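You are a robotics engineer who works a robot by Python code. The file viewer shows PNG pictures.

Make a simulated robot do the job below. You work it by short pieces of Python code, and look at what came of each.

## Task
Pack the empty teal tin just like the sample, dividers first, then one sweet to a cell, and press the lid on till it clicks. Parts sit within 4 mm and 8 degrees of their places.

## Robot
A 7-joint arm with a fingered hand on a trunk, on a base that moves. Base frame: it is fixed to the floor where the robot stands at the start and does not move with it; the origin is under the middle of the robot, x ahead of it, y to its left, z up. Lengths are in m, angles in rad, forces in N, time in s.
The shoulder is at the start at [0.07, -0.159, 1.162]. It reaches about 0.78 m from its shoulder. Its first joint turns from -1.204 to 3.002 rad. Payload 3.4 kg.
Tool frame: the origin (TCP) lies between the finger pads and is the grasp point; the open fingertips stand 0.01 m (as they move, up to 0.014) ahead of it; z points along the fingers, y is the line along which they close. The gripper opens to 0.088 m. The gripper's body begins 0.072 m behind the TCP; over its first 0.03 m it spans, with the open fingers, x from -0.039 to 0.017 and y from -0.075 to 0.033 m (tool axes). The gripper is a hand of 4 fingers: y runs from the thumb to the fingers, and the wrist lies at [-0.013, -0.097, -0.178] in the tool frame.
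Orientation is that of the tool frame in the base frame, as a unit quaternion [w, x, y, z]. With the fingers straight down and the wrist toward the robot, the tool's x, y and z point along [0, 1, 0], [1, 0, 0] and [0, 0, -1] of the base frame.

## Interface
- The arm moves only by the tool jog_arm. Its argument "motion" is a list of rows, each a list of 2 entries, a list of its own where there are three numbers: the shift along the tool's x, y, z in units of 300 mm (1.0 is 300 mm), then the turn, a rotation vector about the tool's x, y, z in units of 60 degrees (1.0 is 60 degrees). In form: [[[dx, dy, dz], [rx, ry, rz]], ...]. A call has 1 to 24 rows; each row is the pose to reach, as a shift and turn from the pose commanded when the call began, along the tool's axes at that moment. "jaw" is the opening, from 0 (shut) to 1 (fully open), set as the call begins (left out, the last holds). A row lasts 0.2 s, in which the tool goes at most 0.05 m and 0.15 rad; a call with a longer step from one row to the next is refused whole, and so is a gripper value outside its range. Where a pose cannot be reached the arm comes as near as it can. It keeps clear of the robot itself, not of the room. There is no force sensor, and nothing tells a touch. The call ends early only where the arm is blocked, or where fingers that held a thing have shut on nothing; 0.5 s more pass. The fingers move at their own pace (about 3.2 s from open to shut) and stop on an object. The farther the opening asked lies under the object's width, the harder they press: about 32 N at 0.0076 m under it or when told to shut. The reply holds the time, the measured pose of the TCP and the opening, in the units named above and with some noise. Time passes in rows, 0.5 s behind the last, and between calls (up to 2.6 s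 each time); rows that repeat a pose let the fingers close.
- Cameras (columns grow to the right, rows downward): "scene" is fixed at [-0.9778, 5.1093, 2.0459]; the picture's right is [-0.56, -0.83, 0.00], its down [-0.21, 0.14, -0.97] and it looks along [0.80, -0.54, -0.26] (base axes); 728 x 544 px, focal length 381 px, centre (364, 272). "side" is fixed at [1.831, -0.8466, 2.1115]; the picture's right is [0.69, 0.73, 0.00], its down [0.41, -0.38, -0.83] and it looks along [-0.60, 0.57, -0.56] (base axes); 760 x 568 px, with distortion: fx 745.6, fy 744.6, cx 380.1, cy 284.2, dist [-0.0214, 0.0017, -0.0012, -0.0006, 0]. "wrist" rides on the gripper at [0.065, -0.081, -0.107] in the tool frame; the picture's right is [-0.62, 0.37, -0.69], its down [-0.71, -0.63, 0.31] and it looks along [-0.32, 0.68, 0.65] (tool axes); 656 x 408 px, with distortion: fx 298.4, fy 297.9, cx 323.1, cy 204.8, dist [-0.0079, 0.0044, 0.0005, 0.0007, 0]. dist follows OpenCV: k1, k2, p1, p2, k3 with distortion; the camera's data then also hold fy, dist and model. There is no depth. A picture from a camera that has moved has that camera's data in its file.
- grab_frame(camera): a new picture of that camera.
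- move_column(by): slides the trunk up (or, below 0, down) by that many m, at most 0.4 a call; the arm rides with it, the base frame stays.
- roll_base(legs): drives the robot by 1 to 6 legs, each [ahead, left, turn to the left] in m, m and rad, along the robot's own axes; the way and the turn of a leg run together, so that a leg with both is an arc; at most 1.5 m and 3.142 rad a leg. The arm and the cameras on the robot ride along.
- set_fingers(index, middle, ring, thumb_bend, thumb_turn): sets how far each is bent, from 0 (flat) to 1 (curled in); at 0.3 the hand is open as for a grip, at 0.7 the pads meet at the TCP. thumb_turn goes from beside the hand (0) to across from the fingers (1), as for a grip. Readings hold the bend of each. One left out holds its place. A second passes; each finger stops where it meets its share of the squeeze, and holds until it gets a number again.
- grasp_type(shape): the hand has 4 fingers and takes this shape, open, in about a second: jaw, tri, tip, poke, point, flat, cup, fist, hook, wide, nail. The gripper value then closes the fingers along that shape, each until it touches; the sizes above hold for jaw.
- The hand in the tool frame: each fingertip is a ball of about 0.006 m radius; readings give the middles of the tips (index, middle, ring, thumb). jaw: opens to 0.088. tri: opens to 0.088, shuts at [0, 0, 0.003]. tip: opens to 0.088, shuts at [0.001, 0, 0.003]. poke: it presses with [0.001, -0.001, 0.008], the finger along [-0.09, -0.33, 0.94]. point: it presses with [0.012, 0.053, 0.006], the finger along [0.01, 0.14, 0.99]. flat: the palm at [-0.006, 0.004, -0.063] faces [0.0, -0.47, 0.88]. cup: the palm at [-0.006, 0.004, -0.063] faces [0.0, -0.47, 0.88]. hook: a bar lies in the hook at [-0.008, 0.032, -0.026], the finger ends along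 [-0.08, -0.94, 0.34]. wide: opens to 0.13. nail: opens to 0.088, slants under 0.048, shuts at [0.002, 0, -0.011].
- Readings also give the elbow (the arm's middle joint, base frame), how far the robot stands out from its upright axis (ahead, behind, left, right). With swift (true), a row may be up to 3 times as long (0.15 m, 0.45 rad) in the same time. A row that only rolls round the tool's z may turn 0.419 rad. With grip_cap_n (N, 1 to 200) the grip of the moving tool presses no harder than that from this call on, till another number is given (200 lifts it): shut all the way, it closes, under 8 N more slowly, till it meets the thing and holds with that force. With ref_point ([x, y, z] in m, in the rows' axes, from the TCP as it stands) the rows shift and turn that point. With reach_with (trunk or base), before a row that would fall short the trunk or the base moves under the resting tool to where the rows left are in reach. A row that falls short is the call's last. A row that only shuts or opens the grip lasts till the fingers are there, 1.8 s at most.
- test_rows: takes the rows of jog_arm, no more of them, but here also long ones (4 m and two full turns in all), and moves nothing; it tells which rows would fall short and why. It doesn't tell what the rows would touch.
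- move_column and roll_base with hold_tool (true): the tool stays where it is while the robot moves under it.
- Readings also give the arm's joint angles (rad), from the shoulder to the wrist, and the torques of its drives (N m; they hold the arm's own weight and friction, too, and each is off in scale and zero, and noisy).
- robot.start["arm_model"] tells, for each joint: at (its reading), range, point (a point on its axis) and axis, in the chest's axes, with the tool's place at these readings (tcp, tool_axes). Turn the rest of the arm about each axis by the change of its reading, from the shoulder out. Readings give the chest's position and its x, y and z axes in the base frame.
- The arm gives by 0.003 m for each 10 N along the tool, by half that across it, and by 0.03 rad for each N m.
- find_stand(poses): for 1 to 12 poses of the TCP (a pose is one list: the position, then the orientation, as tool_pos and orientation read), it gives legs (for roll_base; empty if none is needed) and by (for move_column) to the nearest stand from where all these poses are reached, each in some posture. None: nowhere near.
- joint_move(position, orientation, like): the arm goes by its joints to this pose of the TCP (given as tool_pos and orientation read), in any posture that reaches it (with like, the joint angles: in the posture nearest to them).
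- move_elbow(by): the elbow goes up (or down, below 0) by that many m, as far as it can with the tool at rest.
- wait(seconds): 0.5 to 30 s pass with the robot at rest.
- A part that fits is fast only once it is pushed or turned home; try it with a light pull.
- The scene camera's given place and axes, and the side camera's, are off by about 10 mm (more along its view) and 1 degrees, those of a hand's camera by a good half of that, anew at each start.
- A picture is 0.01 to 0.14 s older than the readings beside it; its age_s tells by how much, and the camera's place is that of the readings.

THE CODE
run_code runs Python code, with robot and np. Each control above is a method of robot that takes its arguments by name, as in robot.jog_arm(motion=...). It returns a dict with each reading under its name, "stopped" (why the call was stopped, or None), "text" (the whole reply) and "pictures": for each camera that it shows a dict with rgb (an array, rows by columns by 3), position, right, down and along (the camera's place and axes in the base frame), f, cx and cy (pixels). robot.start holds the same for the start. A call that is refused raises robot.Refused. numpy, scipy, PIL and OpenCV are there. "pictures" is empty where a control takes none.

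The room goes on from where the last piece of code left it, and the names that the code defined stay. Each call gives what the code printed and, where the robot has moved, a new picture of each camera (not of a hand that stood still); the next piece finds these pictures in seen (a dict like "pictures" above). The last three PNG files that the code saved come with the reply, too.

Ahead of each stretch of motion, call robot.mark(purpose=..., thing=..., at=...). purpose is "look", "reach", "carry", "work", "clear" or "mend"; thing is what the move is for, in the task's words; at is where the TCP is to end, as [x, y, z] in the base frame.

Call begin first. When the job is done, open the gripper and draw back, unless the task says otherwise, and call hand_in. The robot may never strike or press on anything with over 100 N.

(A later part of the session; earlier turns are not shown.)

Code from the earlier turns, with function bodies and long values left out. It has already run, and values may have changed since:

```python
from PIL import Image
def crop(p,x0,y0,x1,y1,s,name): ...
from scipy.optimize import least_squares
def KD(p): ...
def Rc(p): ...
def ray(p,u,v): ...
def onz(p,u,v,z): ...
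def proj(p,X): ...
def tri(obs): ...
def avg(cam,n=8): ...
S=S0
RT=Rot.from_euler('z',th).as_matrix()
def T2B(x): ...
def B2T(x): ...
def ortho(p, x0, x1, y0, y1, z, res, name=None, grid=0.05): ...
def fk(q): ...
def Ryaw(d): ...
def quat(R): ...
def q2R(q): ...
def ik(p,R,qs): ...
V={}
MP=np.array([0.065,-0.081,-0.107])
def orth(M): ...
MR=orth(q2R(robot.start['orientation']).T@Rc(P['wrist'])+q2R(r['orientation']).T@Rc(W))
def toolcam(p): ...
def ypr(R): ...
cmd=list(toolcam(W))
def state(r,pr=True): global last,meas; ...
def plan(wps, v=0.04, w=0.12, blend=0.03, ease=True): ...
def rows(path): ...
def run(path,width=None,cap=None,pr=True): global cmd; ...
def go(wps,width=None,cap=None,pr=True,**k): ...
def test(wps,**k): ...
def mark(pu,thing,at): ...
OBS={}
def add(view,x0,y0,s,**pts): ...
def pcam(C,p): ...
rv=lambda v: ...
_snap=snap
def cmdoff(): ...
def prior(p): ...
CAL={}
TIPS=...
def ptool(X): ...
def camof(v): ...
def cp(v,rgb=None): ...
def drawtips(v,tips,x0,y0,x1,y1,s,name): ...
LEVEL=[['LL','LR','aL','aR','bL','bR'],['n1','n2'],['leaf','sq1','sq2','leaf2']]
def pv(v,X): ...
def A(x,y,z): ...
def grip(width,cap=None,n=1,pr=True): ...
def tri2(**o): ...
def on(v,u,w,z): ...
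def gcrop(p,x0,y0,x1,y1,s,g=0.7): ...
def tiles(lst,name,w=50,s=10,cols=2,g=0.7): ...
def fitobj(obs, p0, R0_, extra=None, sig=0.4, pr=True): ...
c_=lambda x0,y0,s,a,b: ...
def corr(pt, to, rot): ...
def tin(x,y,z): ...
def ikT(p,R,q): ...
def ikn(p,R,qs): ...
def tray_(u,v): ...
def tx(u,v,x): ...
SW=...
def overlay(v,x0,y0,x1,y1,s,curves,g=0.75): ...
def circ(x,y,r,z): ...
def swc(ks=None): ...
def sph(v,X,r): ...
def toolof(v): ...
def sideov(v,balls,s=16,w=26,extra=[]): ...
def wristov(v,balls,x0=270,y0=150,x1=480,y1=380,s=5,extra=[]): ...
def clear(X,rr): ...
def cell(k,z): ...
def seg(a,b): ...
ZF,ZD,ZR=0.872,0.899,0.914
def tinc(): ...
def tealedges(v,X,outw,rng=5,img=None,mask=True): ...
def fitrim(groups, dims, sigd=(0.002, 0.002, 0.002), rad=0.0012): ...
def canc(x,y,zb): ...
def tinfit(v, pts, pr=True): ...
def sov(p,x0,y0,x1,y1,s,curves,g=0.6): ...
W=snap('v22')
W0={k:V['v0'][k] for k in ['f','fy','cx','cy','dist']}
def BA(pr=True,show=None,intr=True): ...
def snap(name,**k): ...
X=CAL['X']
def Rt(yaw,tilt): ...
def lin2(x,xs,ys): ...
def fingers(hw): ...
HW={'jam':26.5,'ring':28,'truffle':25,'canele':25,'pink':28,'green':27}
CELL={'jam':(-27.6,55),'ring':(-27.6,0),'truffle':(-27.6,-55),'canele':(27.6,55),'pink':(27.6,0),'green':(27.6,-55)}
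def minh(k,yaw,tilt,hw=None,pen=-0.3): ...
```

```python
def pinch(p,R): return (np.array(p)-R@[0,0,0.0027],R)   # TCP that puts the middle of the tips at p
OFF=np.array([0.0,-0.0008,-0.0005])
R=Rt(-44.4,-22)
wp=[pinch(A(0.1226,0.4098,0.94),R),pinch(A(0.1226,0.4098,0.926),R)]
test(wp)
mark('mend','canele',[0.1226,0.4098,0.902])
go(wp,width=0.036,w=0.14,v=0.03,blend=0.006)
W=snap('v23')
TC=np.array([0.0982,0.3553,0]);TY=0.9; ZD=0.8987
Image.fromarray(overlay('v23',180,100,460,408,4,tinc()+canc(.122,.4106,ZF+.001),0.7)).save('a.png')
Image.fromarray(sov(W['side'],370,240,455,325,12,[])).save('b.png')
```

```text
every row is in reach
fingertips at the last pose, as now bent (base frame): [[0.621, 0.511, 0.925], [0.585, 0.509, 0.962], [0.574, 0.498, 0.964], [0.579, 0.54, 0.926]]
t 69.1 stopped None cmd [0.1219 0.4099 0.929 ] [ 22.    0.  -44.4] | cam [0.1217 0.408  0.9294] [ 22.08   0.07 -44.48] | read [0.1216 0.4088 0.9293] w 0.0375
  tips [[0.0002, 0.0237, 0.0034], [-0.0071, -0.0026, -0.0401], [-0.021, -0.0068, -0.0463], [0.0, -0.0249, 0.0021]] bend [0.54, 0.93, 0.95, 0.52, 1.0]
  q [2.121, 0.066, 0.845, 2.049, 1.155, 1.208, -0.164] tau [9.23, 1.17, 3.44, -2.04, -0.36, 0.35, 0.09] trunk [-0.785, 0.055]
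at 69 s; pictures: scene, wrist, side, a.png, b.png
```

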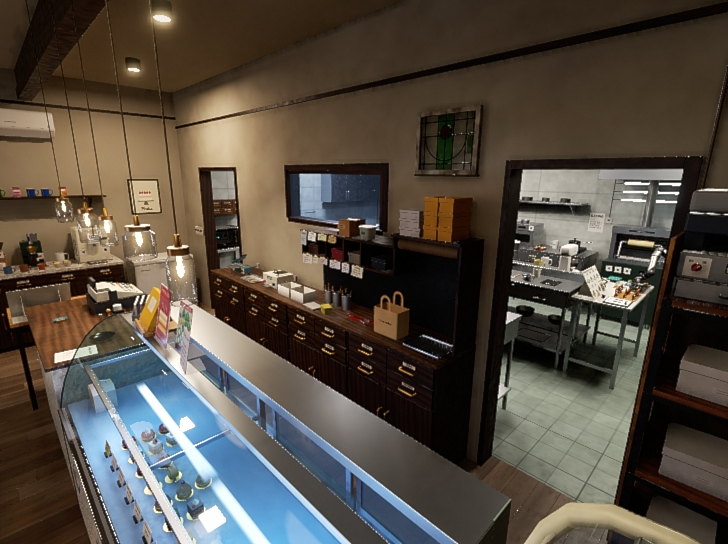

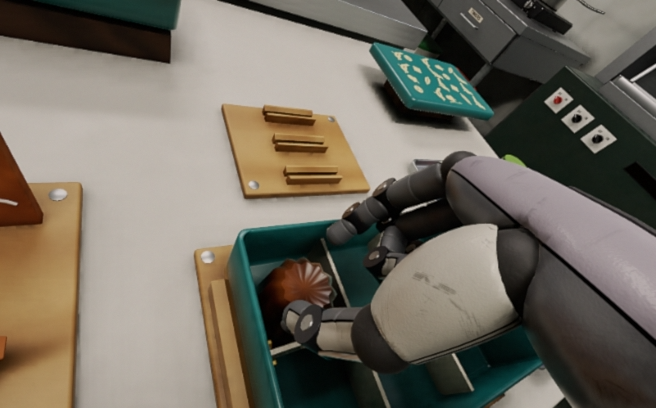

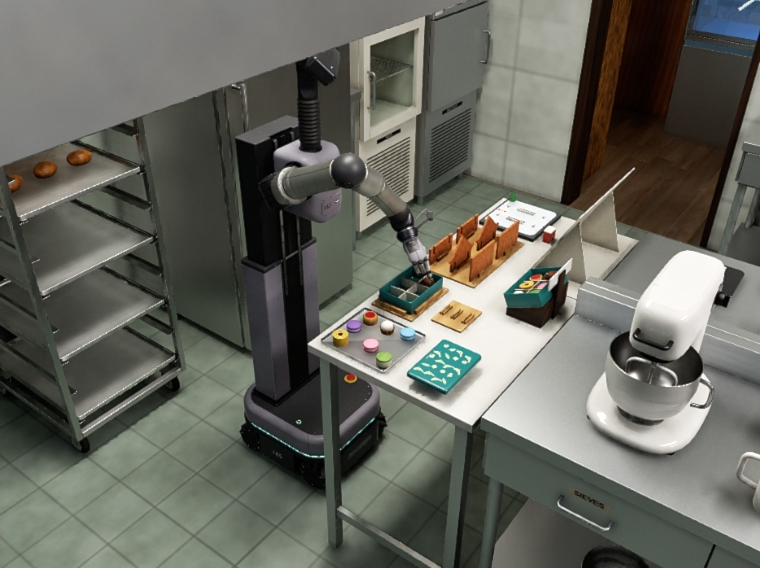

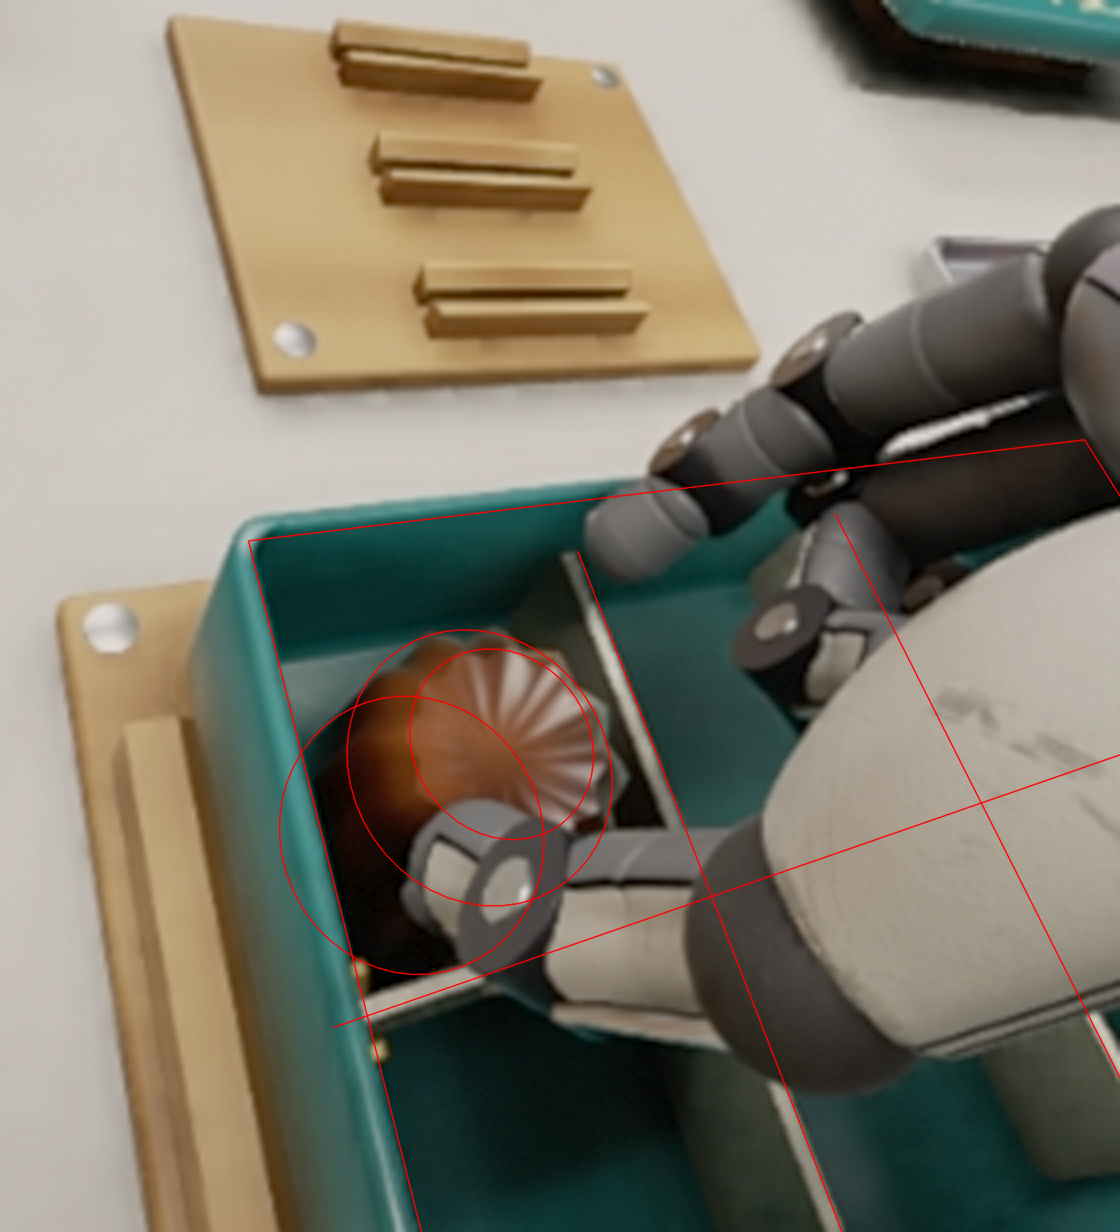

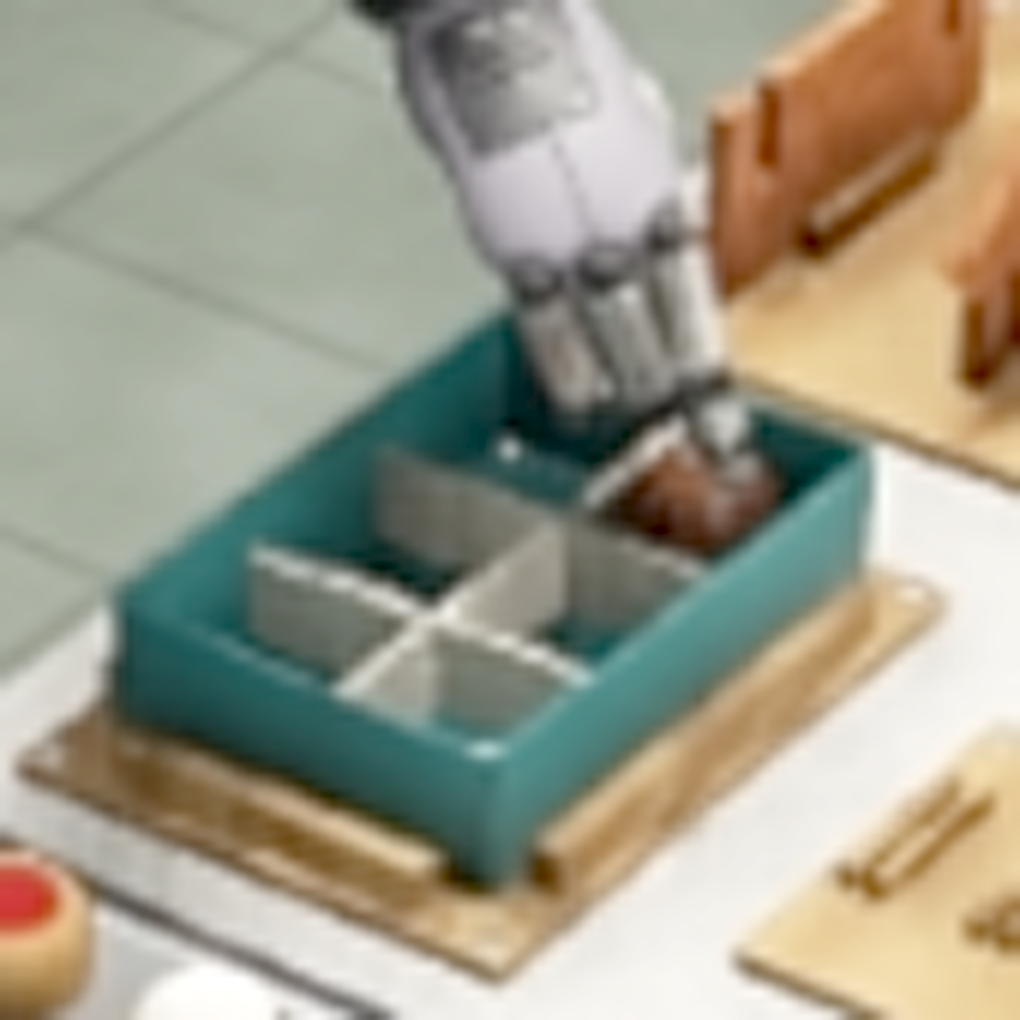

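```python
add('v23',180,100,4,scr=(295,340),tscr=(111,628),can=(510,745)); add('v23',0,0,1,gscr=(58.5,194.5),smp=(171,63.5))
print(on('v23',*OBS['can']['v23'],.909),prior(W)[0]-cmd[0])
go([pinch(A(0.1226,0.4093,0.8995),R)],v=0.009)
W=snap('v24')
grip(0,cap=4)
W=snap('v25')
Image.fromarray(np.hstack([overlay(v,230,150,420,400,4,tinc()+canc(.122,.4096,ZF+.001)[2:],0.6) for v in ['v24','v25']])).save('a.png')
```

```text
[0.1212 0.41   0.909 ] [-0.     -0.0011 -0.0003]
t 70.5 stopped None cmd [0.1219 0.4094 0.9025] [ 22.    0.  -44.4] | cam [0.1223 0.409  0.9036] [ 22.02   0.11 -44.62] | read [0.1207 0.4081 0.9016] w 0.0369
  tips [[0.0002, 0.0237, 0.0034], [-0.0071, -0.0026, -0.0401], [-0.021, -0.0068, -0.0463], [0.0014, -0.0238, 0.0026]] bend [0.54, 0.93, 0.95, 0.53, 1.0]
  q [2.059, 0.033, 0.805, 2.025, 1.098, 1.199, -0.11] tau [9.27, 1.01, 3.14, -1.87, -0.34, 0.32, 0.07] trunk [-0.785, 0.055]
t 71.8 stopped None cmd [0.1219 0.4094 0.9025] [ 22.    0.  -44.4] | cam [0.1223 0.409  0.9037] [ 22.03   0.02 -44.6 ] | read [0.1208 0.4082 0.9014] w 0.0302
  tips [[0.0009, 0.0221, 0.003], [-0.0075, -0.0029, -0.045], [-0.021, -0.0058, -0.0512], [0.0001, -0.0215, 0.0044]] bend [0.55, 0.97, 0.99, 0.57, 1.0]
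  q [2.058, 0.031, 0.805, 2.025, 1.098, 1.201, -0.11] tau [9.96, 1.58, 3.36, -1.71, -0.28, 0.34, 0.03] trunk [-0.785, 0.055]
at 72 s; pictures: scene, wrist, side, a.png
```

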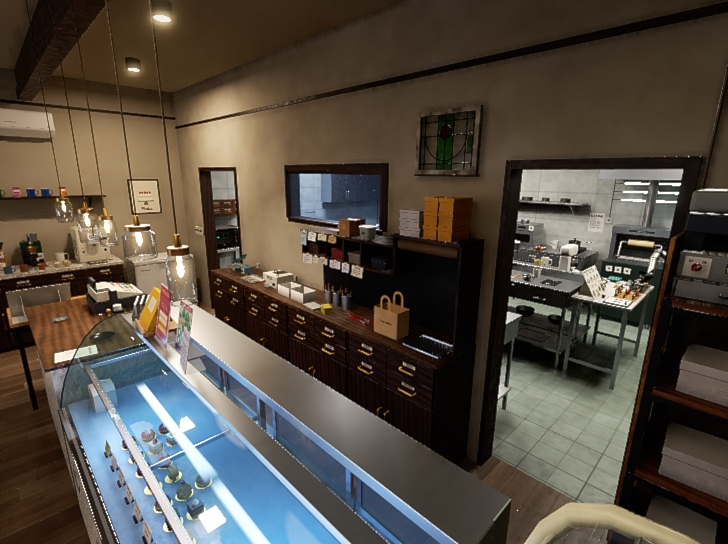

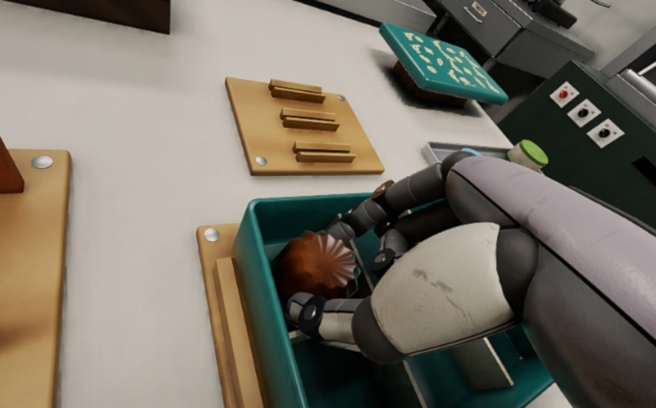

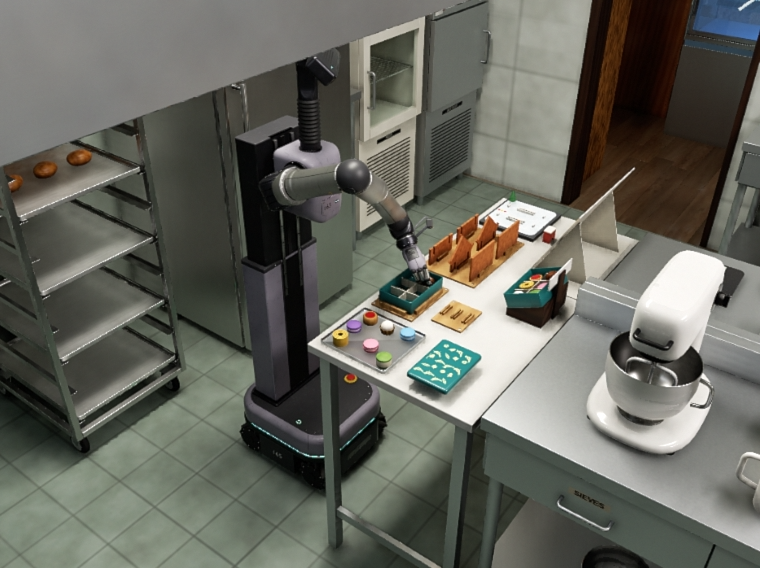

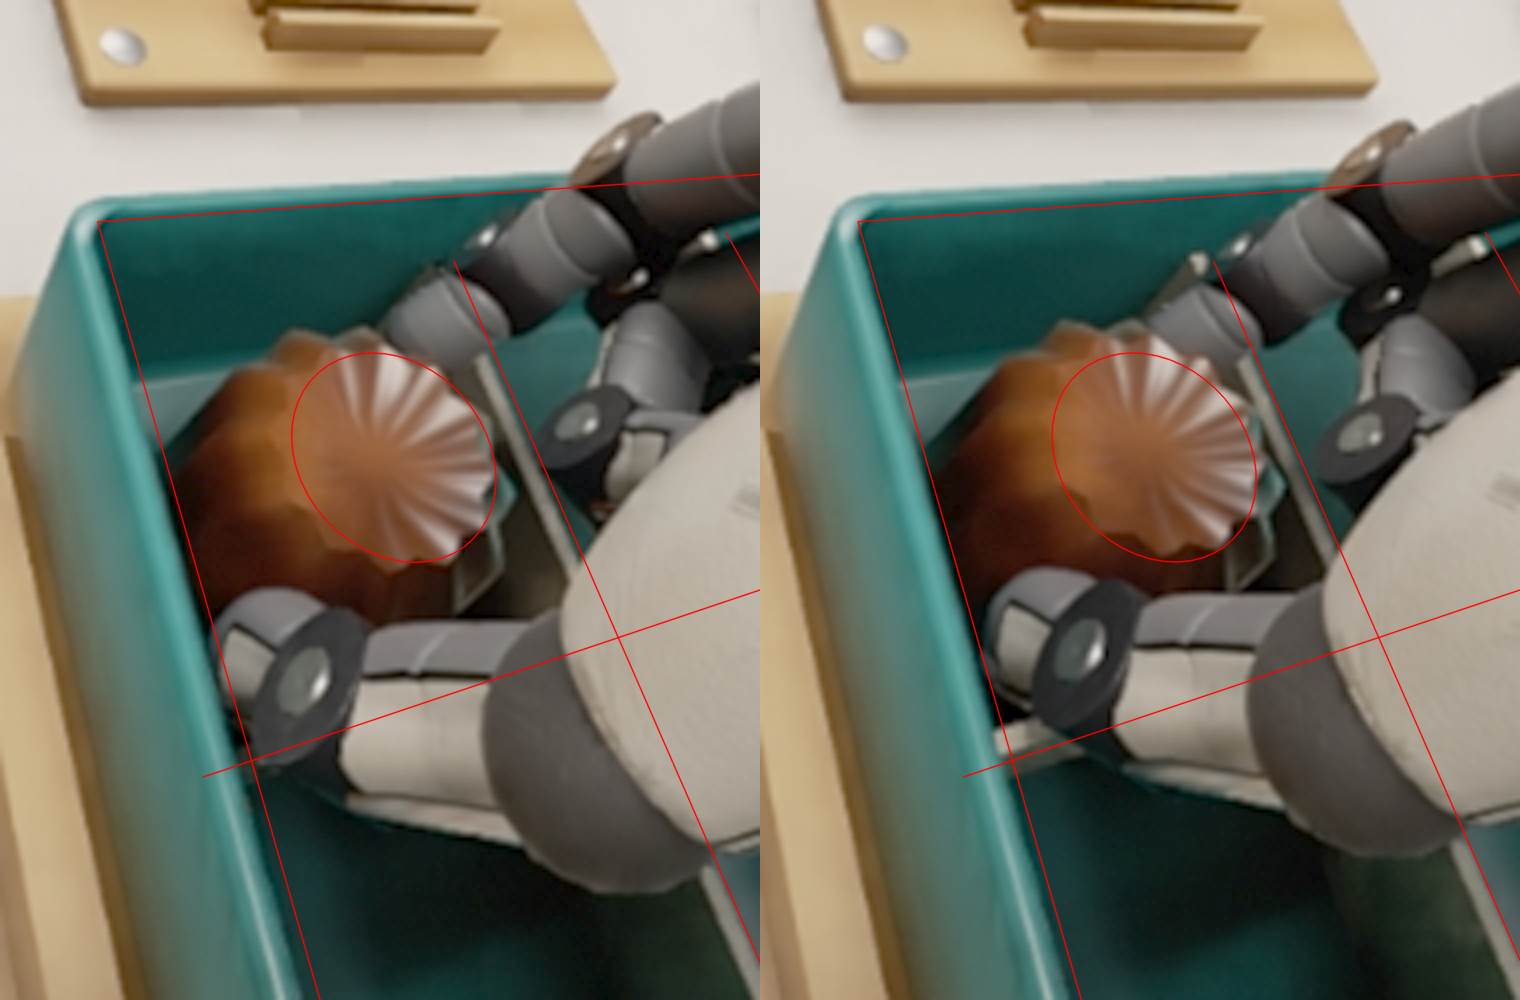

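```python
p0=cmd[0].copy()
run([(p0+[.0008,.001,.0008],R),(p0+[.002,.0025,.0006],R),(p0+[.0023,.0028,0],R)])
mark('clear','canele',[0.125,0.411,0.95])
grip(0.037)
W=snap('v26')
Image.fromarray(overlay('v26',190,140,440,400,4.5,tinc()+canc(*cell('canele',0)[:2],ZF+.001)[2:],0.6)).save('a.png')
```

```text
t 72.7 stopped None cmd [0.1242 0.4122 0.9025] [ 22.    0.  -44.4] | cam [0.1238 0.4115 0.9029] [ 22.11  -0.02 -44.54] | read [0.1229 0.4099 0.9012] w 0.0302
  tips [[0.0009, 0.0221, 0.003], [-0.0071, -0.0025, -0.0454], [-0.0204, -0.0051, -0.0525], [0.0001, -0.0215, 0.0044]] bend [0.55, 0.98, 0.99, 0.57, 1.0]
  q [2.054, 0.024, 0.808, 2.007, 1.105, 1.197, -0.119] tau [9.48, 1.15, 3.77, -2.17, -0.25, 0.31, -0.03] trunk [-0.785, 0.055]
t 74.0 stopped None cmd [0.1242 0.4122 0.9025] [ 22.    0.  -44.4] | cam [0.124  0.4115 0.9029] [ 22.12  -0.03 -44.54] | read [0.123  0.4099 0.9011] w 0.0361
  tips [[-0.0004, 0.0233, 0.0028], [-0.007, -0.003, -0.041], [-0.0207, -0.0068, -0.0481], [0.0001, -0.0249, 0.0029]] bend [0.53, 0.94, 0.96, 0.54, 1.0]
  q [2.054, 0.024, 0.808, 2.005, 1.103, 1.197, -0.119] tau [9.79, 1.95, 3.55, -1.77, -0.29, 0.34, 0.0] trunk [-0.785, 0.055]
at 74 s; pictures: scene, wrist, side, a.png
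```

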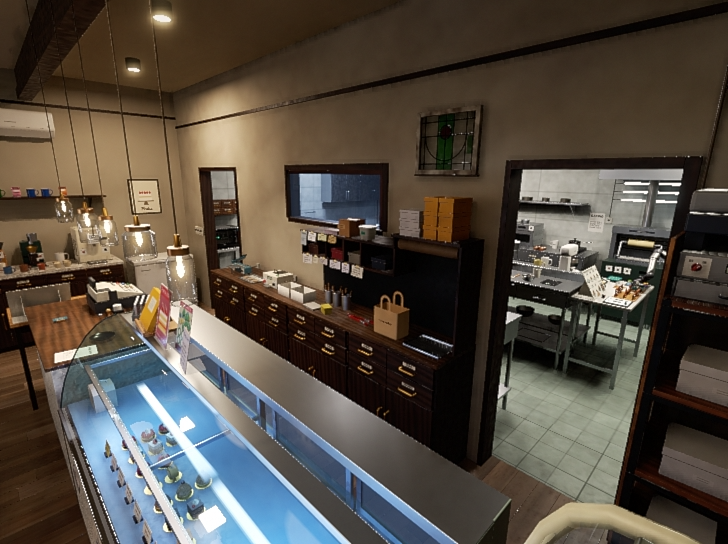

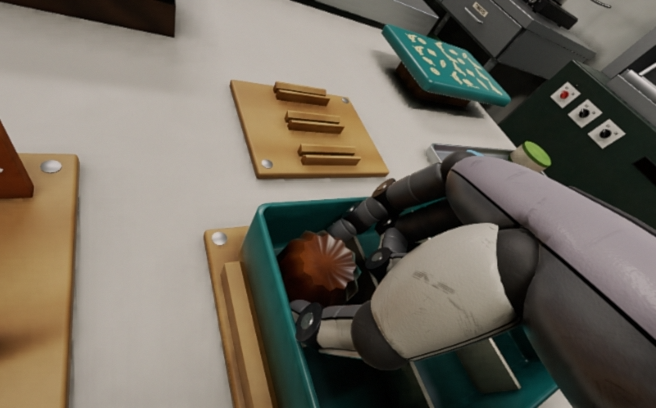

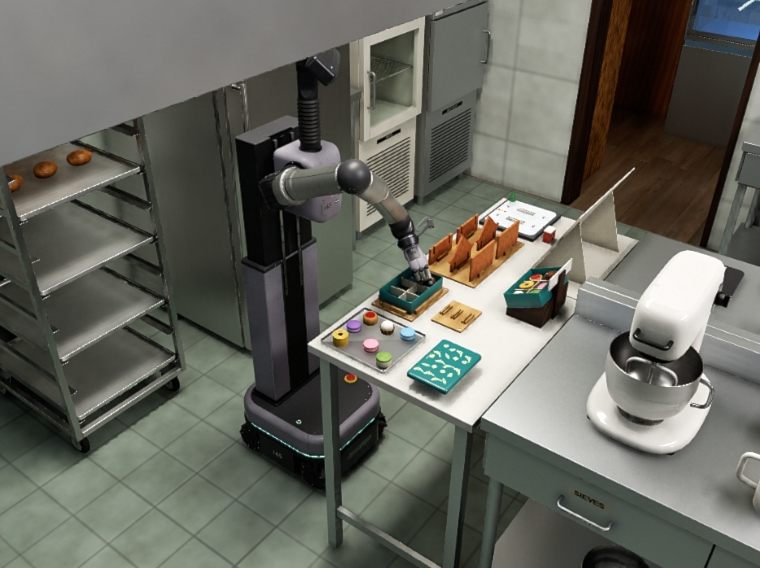

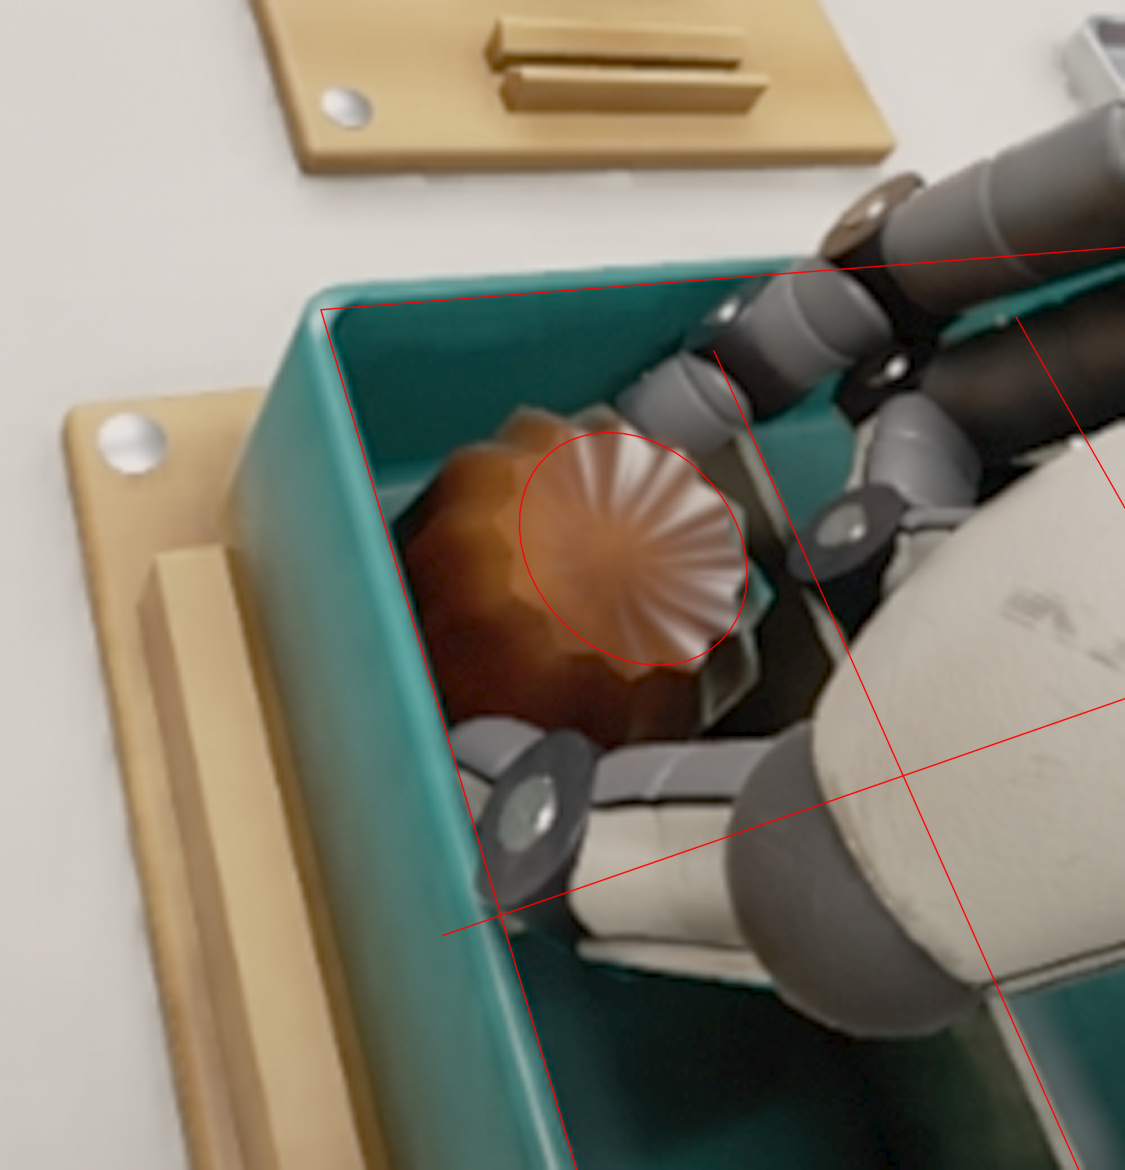

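```python
def lift(dz=0.04,dxy=(0,0)): go([(cmd[0]+[0,0,dz*.7],cmd[1]),(cmd[0]+[dxy[0],dxy[1],dz],cmd[1])],v=0.016,blend=0.005,pr=False)
def ok(wps,**k):
    t=robot.test_rows(motion=rows(plan(wps,**k)))['text']; assert t.startswith('every row'),t
SW['pink']=[.1561,.0857,[(.021,.8715),(.021,.8845)]]; SW['green']=[.2222,.0562,[(.02,.866),(.02,.8903)]]; SW['ring']=[.072,.060,[(.021,.866),(.021,.8925),(.006,.8925)]]; SW['jam']=[.0788,.1826,[(.0205,.874),(.018,.887),(.013,.8888)]]; SW.pop('canele')
lift(0.042,(0,-0.008))
W=snap('v27')
Image.fromarray(overlay('v27',170,180,420,408,4.5,tinc()+canc(*cell('canele',0)[:2],ZF+.001)[2:],0.6)).save('b.png')
R=Rt(-44,-25)
mark('reach','pink macaron',[0.156,0.086,0.884])
wp=[pinch(A(.1561,.0857,0.94),R),pinch(A(.1561,.0857,0.903),R)]
ok(wp+[pinch(A(.1561,.0857,0.881),R)])
go(wp,width=0.054,v=0.04,blend=0.018)
W=snap('v28'); print(prior(W)[0]-cmd[0])
Image.fromarray(overlay('v28',200,120,450,400,4.5,swc(['pink','green']),0.8)).save('a.png')
```

```text
t 78.5 stopped None cmd [0.1553 0.0857 0.9059] [ 25.   0. -44.] | cam [0.1559 0.0865 0.9055] [ 24.75   0.22 -44.02] | read [0.1563 0.0876 0.9048] w 0.0539
  tips [[0.0003, 0.033, 0.0032], [-0.0066, -0.0031, -0.0399], [-0.0212, -0.0058, -0.0471], [-0.0005, -0.0341, 0.0032]] bend [0.45, 0.93, 0.95, 0.46, 1.0]
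  q [2.494, 0.956, 0.045, 2.131, 0.497, 0.668, -0.531] tau [7.67, -5.98, 4.08, -1.14, -0.17, 0.24, 0.01] trunk [-0.785, 0.055]
[ 0.0005  0.0004 -0.0009]
at 79 s; pictures: scene, wrist, side, b.png, a.png
```

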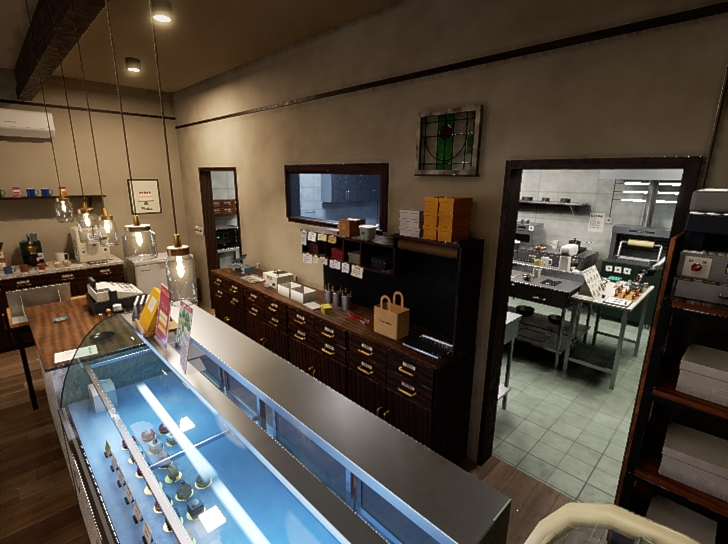

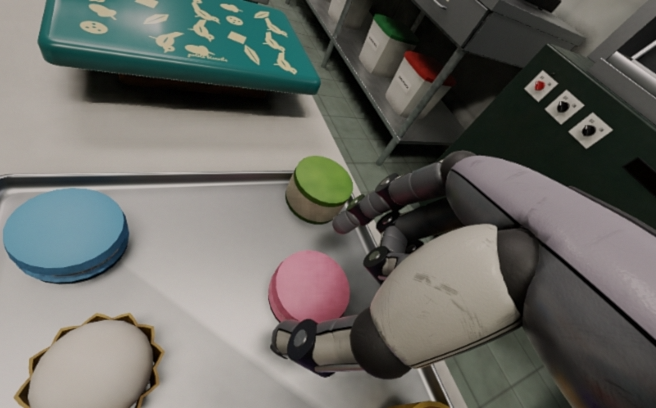

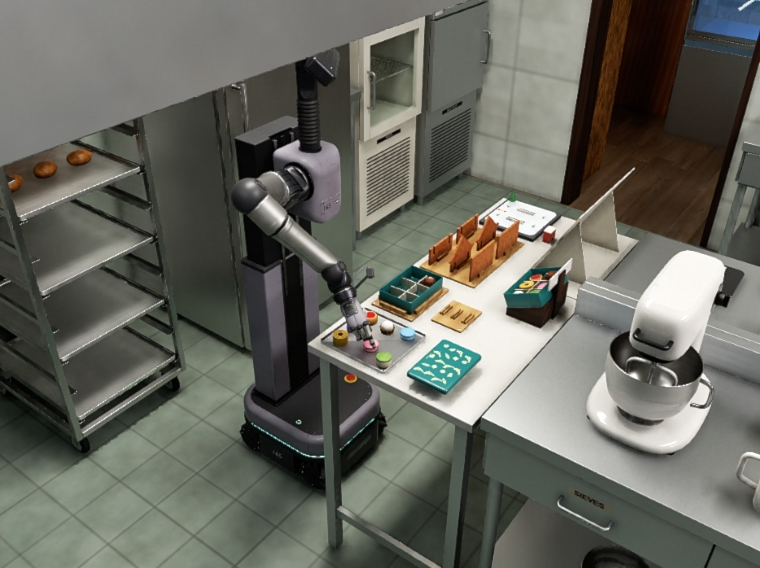

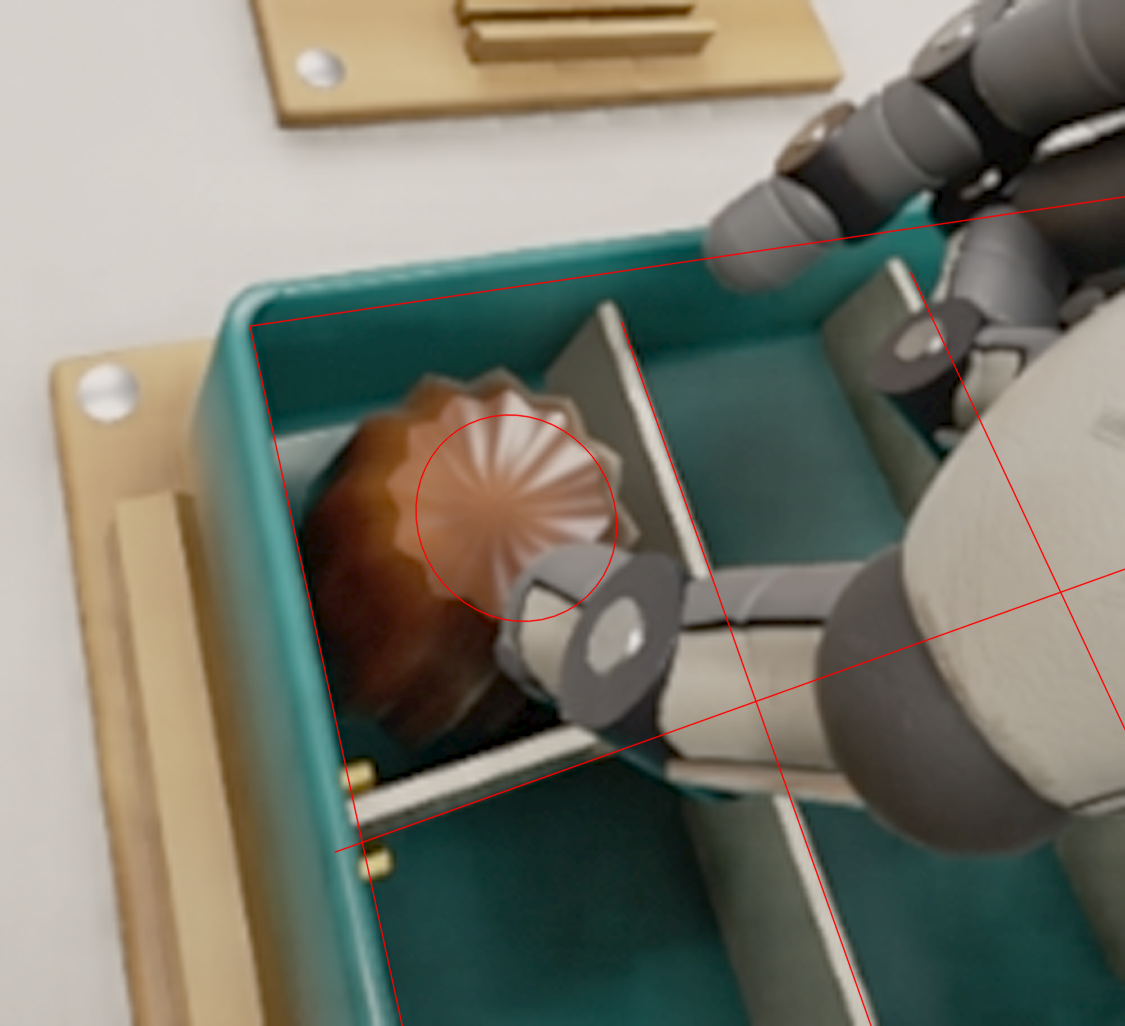

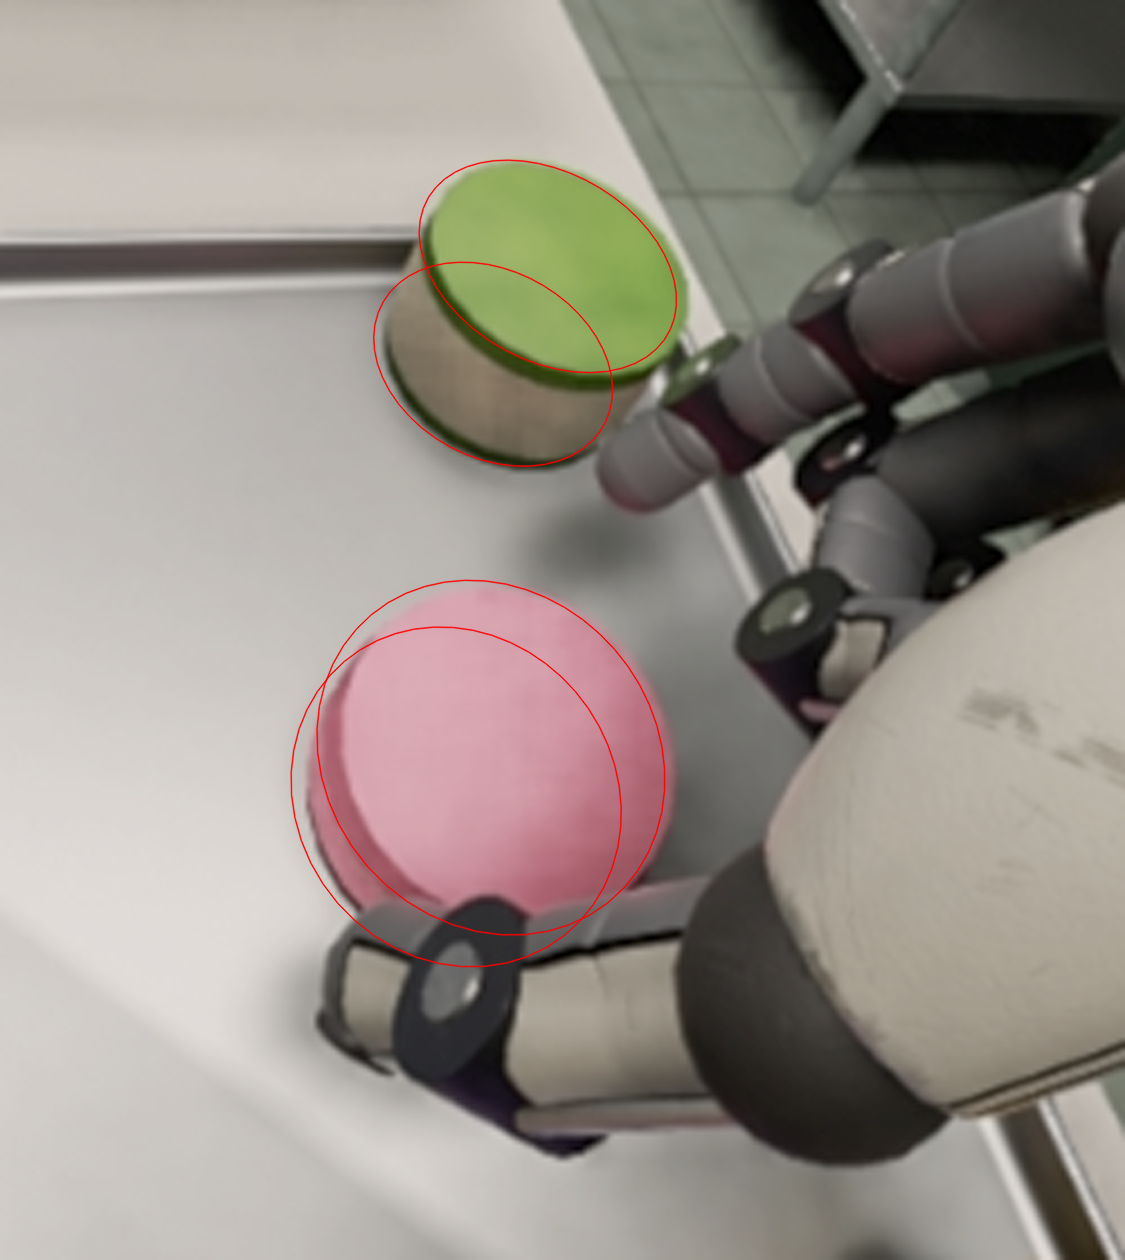

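```python
def circfit(v,x0,y0,s,pts,z,r=None):
    Q=np.array([on(v,*c_(x0,y0,s,*p),z)[:2] for p in pts])
    f=least_squares(lambda x:(np.linalg.norm(Q-x[:2],axis=1)-(r or x[2]))*1000,[*Q.mean(0),.02]); print('circle',f.x,f.fun.round(1)); return f.x
def voff(v): return toolof(v)[0]-V[v]['cmd'][0]
x=circfit('v28',200,120,4.5,[(340,735),(490,587),(675,780),(400,885),(625,888),(380,630),(600,630)],.8845)
go([pinch(np.array([x[0],x[1],0.881])-voff('v28'),R)],v=0.011,width=0.05)
grip(0,cap=4)
W=snap('v29')
Image.fromarray(overlay('v29',220,120,470,400,4.5,swc(['pink','green']),0.8)).save('a.png')
Image.fromarray(sov(W['side'],330,295,420,375,12,[])).save('b.png')
```

```text
circle [0.1555 0.0841 0.0204] [-0.3  0.   0.2  0.5 -0.5 -0.1  0.1]
t 79.5 stopped None cmd [0.1542 0.083  0.8843] [ 25.   0. -44.] | cam [0.1559 0.084  0.8852] [ 24.76   0.17 -44.  ] | read [0.1563 0.0831 0.8833] w 0.0501
  tips [[0.0, 0.0306, 0.003], [-0.0064, -0.0032, -0.0391], [-0.0212, -0.0061, -0.0458], [0.0, -0.0312, 0.004]] bend [0.47, 0.93, 0.95, 0.47, 1.0]
  q [2.4, 0.991, 0.086, 2.1, 0.419, 0.681, -0.497] tau [6.96, -4.79, 3.82, -1.3, -0.36, 0.25, 0.05] trunk [-0.785, 0.055]
t 81.0 stopped None cmd [0.1542 0.083  0.8843] [ 25.   0. -44.] | cam [0.1556 0.0836 0.8847] [ 24.74   0.19 -44.01] | read [0.1561 0.0827 0.8828] w 0.0361
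  tips [[-0.0001, 0.0233, 0.003], [-0.0072, -0.0034, -0.0436], [-0.0213, -0.0069, -0.0505], [-0.0005, -0.0251, 0.0017]] bend [0.54, 0.97, 0.98, 0.53, 1.0]
  q [2.4, 0.993, 0.084, 2.1, 0.417, 0.681, -0.497] tau [7.41, -5.34, 3.97, -1.13, -0.27, 0.23, 0.02] trunk [-0.785, 0.055]
at 81 s; pictures: scene, wrist, side, a.png, b.png
```

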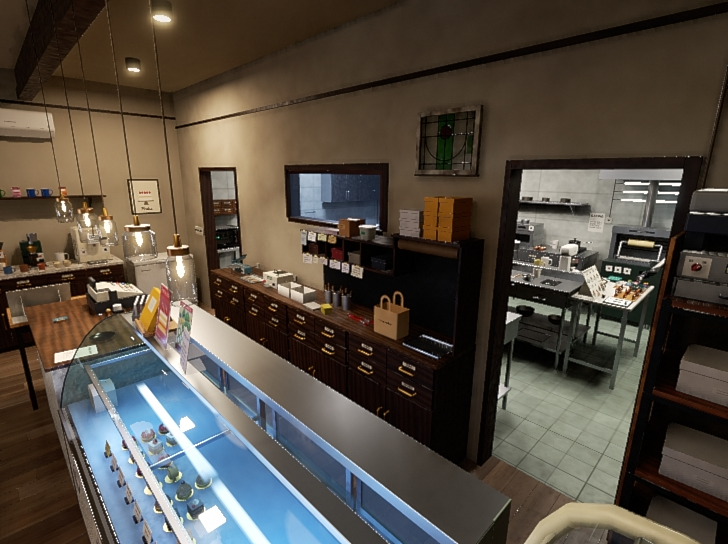

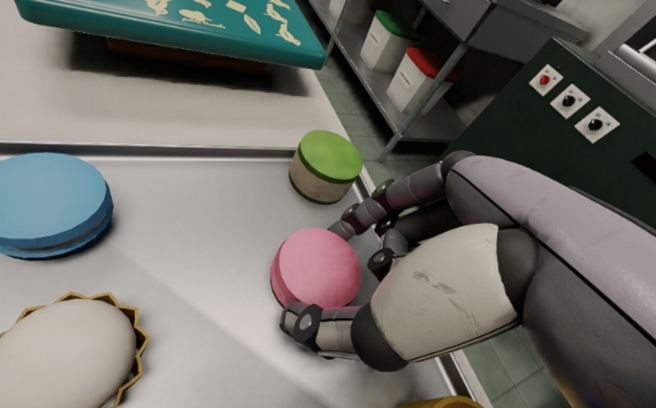

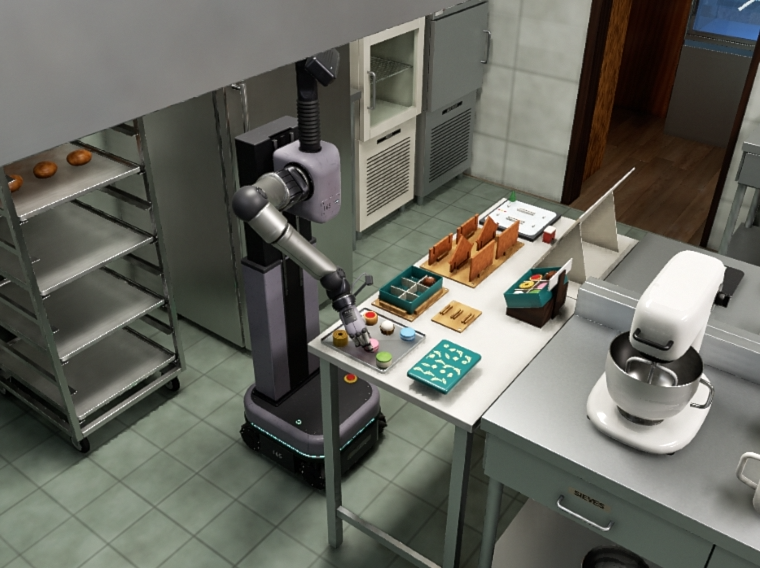

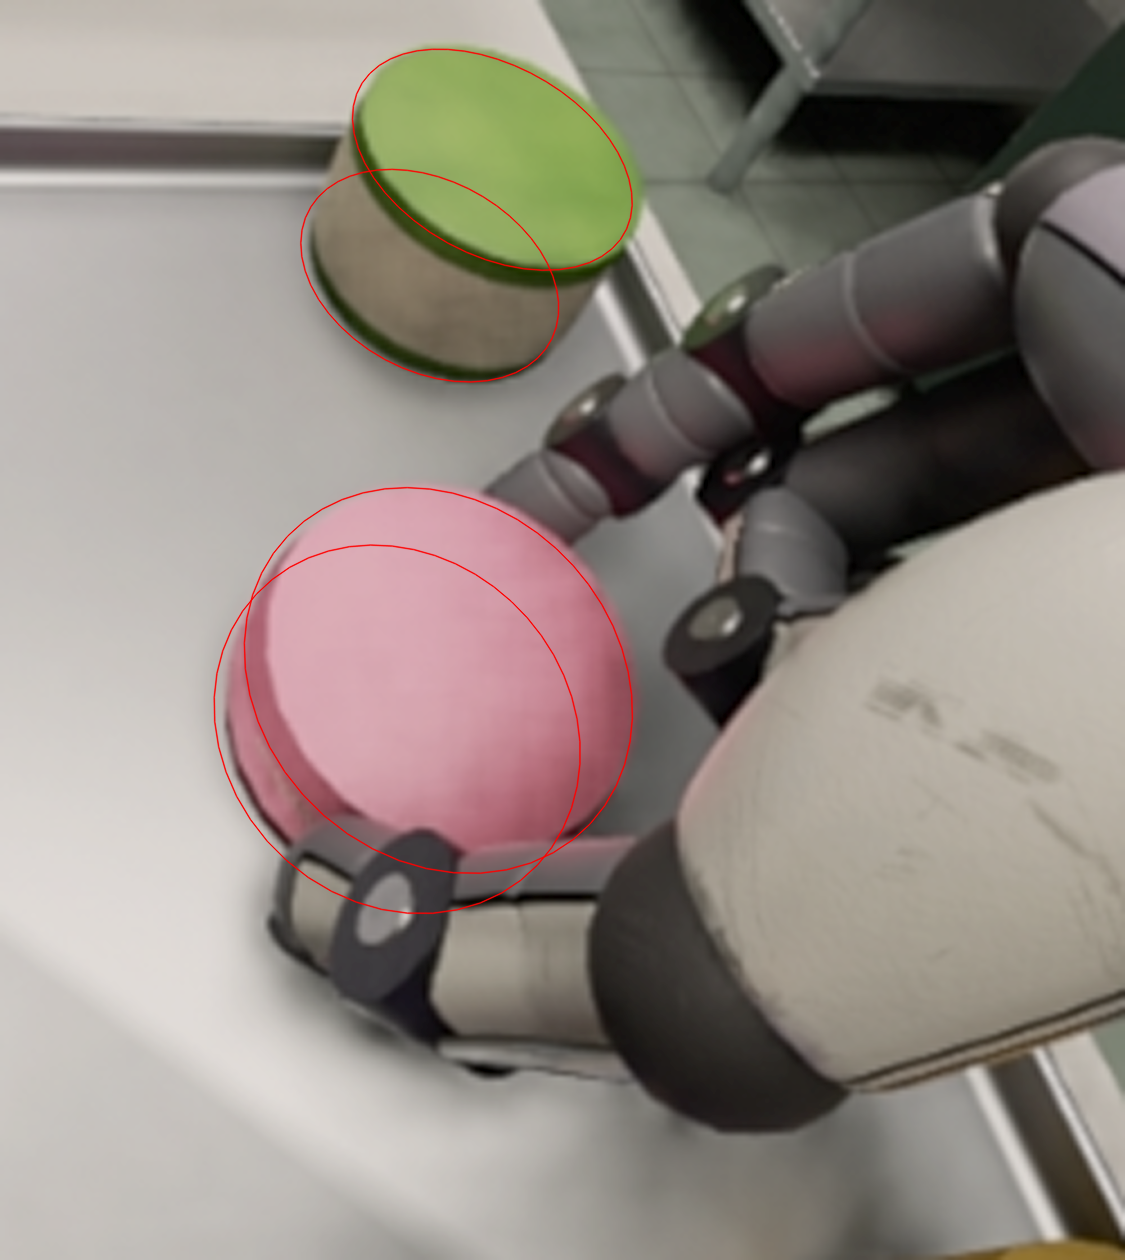

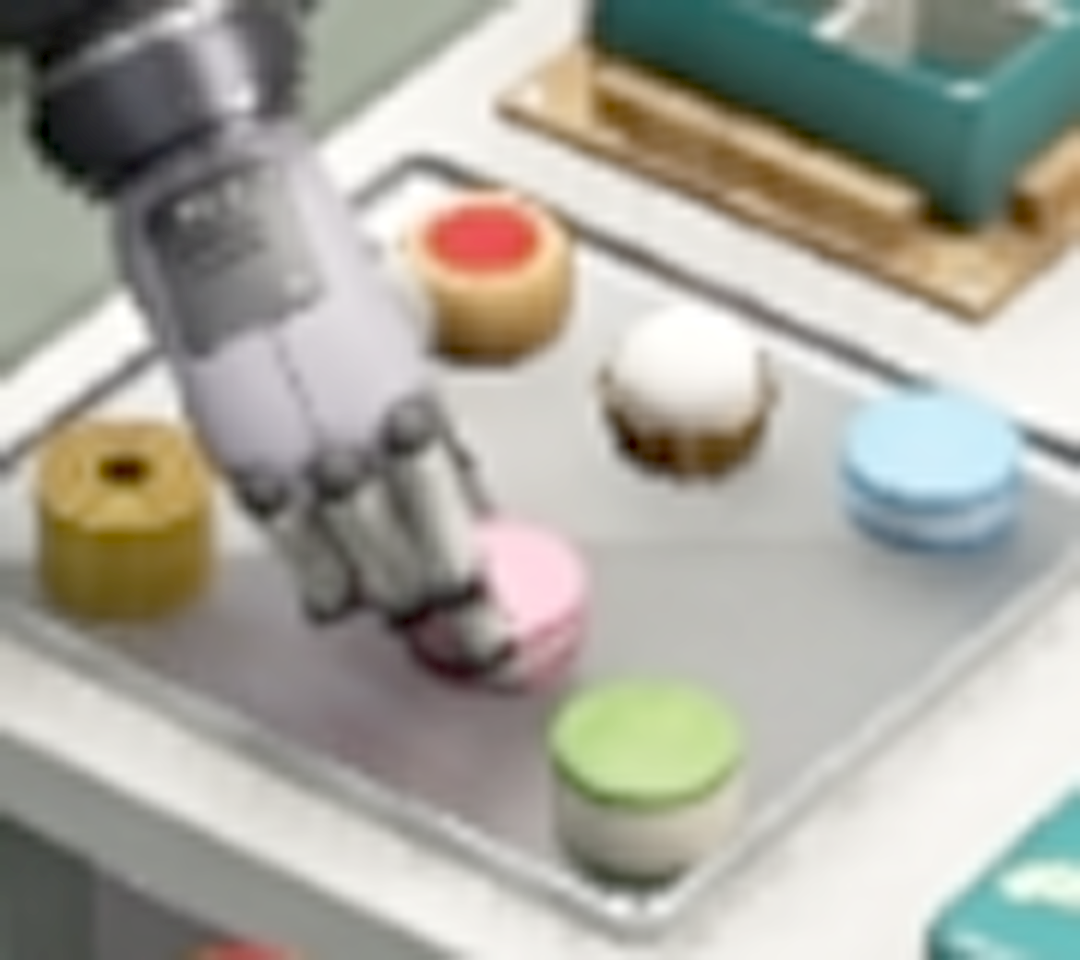

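```python
mark('carry','pink macaron',cell('pink',0.902))
wp=[(cmd[0]+[0,0,0.07],R),pinch(cell('pink',0.945)-OFF,R),pinch(cell('pink',0.927)-OFF,R)]
ok(wp); go(wp,v=0.035,blend=0.025)
W=snap('v30'); print(voff('v30'))
Image.fromarray(overlay('v30',100,100,440,408,4,tinc()+[circ(*CAL['X'][k][:2],.004,CAL['X'][k][2]) for k in ['scr','tscr']],0.7)).save('a.png')
Image.fromarray(sov(W['side'],370,240,455,325,12,tinc())).save('b.png')
```

```text
t 84.6 stopped None cmd [0.125  0.3557 0.9299] [ 25.   0. -44.] | cam [0.1245 0.3559 0.9284] [ 25.16   0.07 -43.71] | read [0.1247 0.3547 0.9275] w 0.0359
  tips [[0.0008, 0.0236, 0.0036], [-0.0066, -0.0026, -0.0457], [-0.0205, -0.0055, -0.0517], [-0.0005, -0.0251, 0.0017]] bend [0.53, 0.98, 0.99, 0.53, 1.0]
  q [2.168, 0.229, 0.728, 2.199, 0.965, 1.15, -0.093] tau [9.14, 1.09, 3.28, -1.52, -0.38, 0.32, 0.04] trunk [-0.785, 0.055]
[-0.0001 -0.0005 -0.0015]
at 85 s; pictures: scene, wrist, side, a.png, b.png
```

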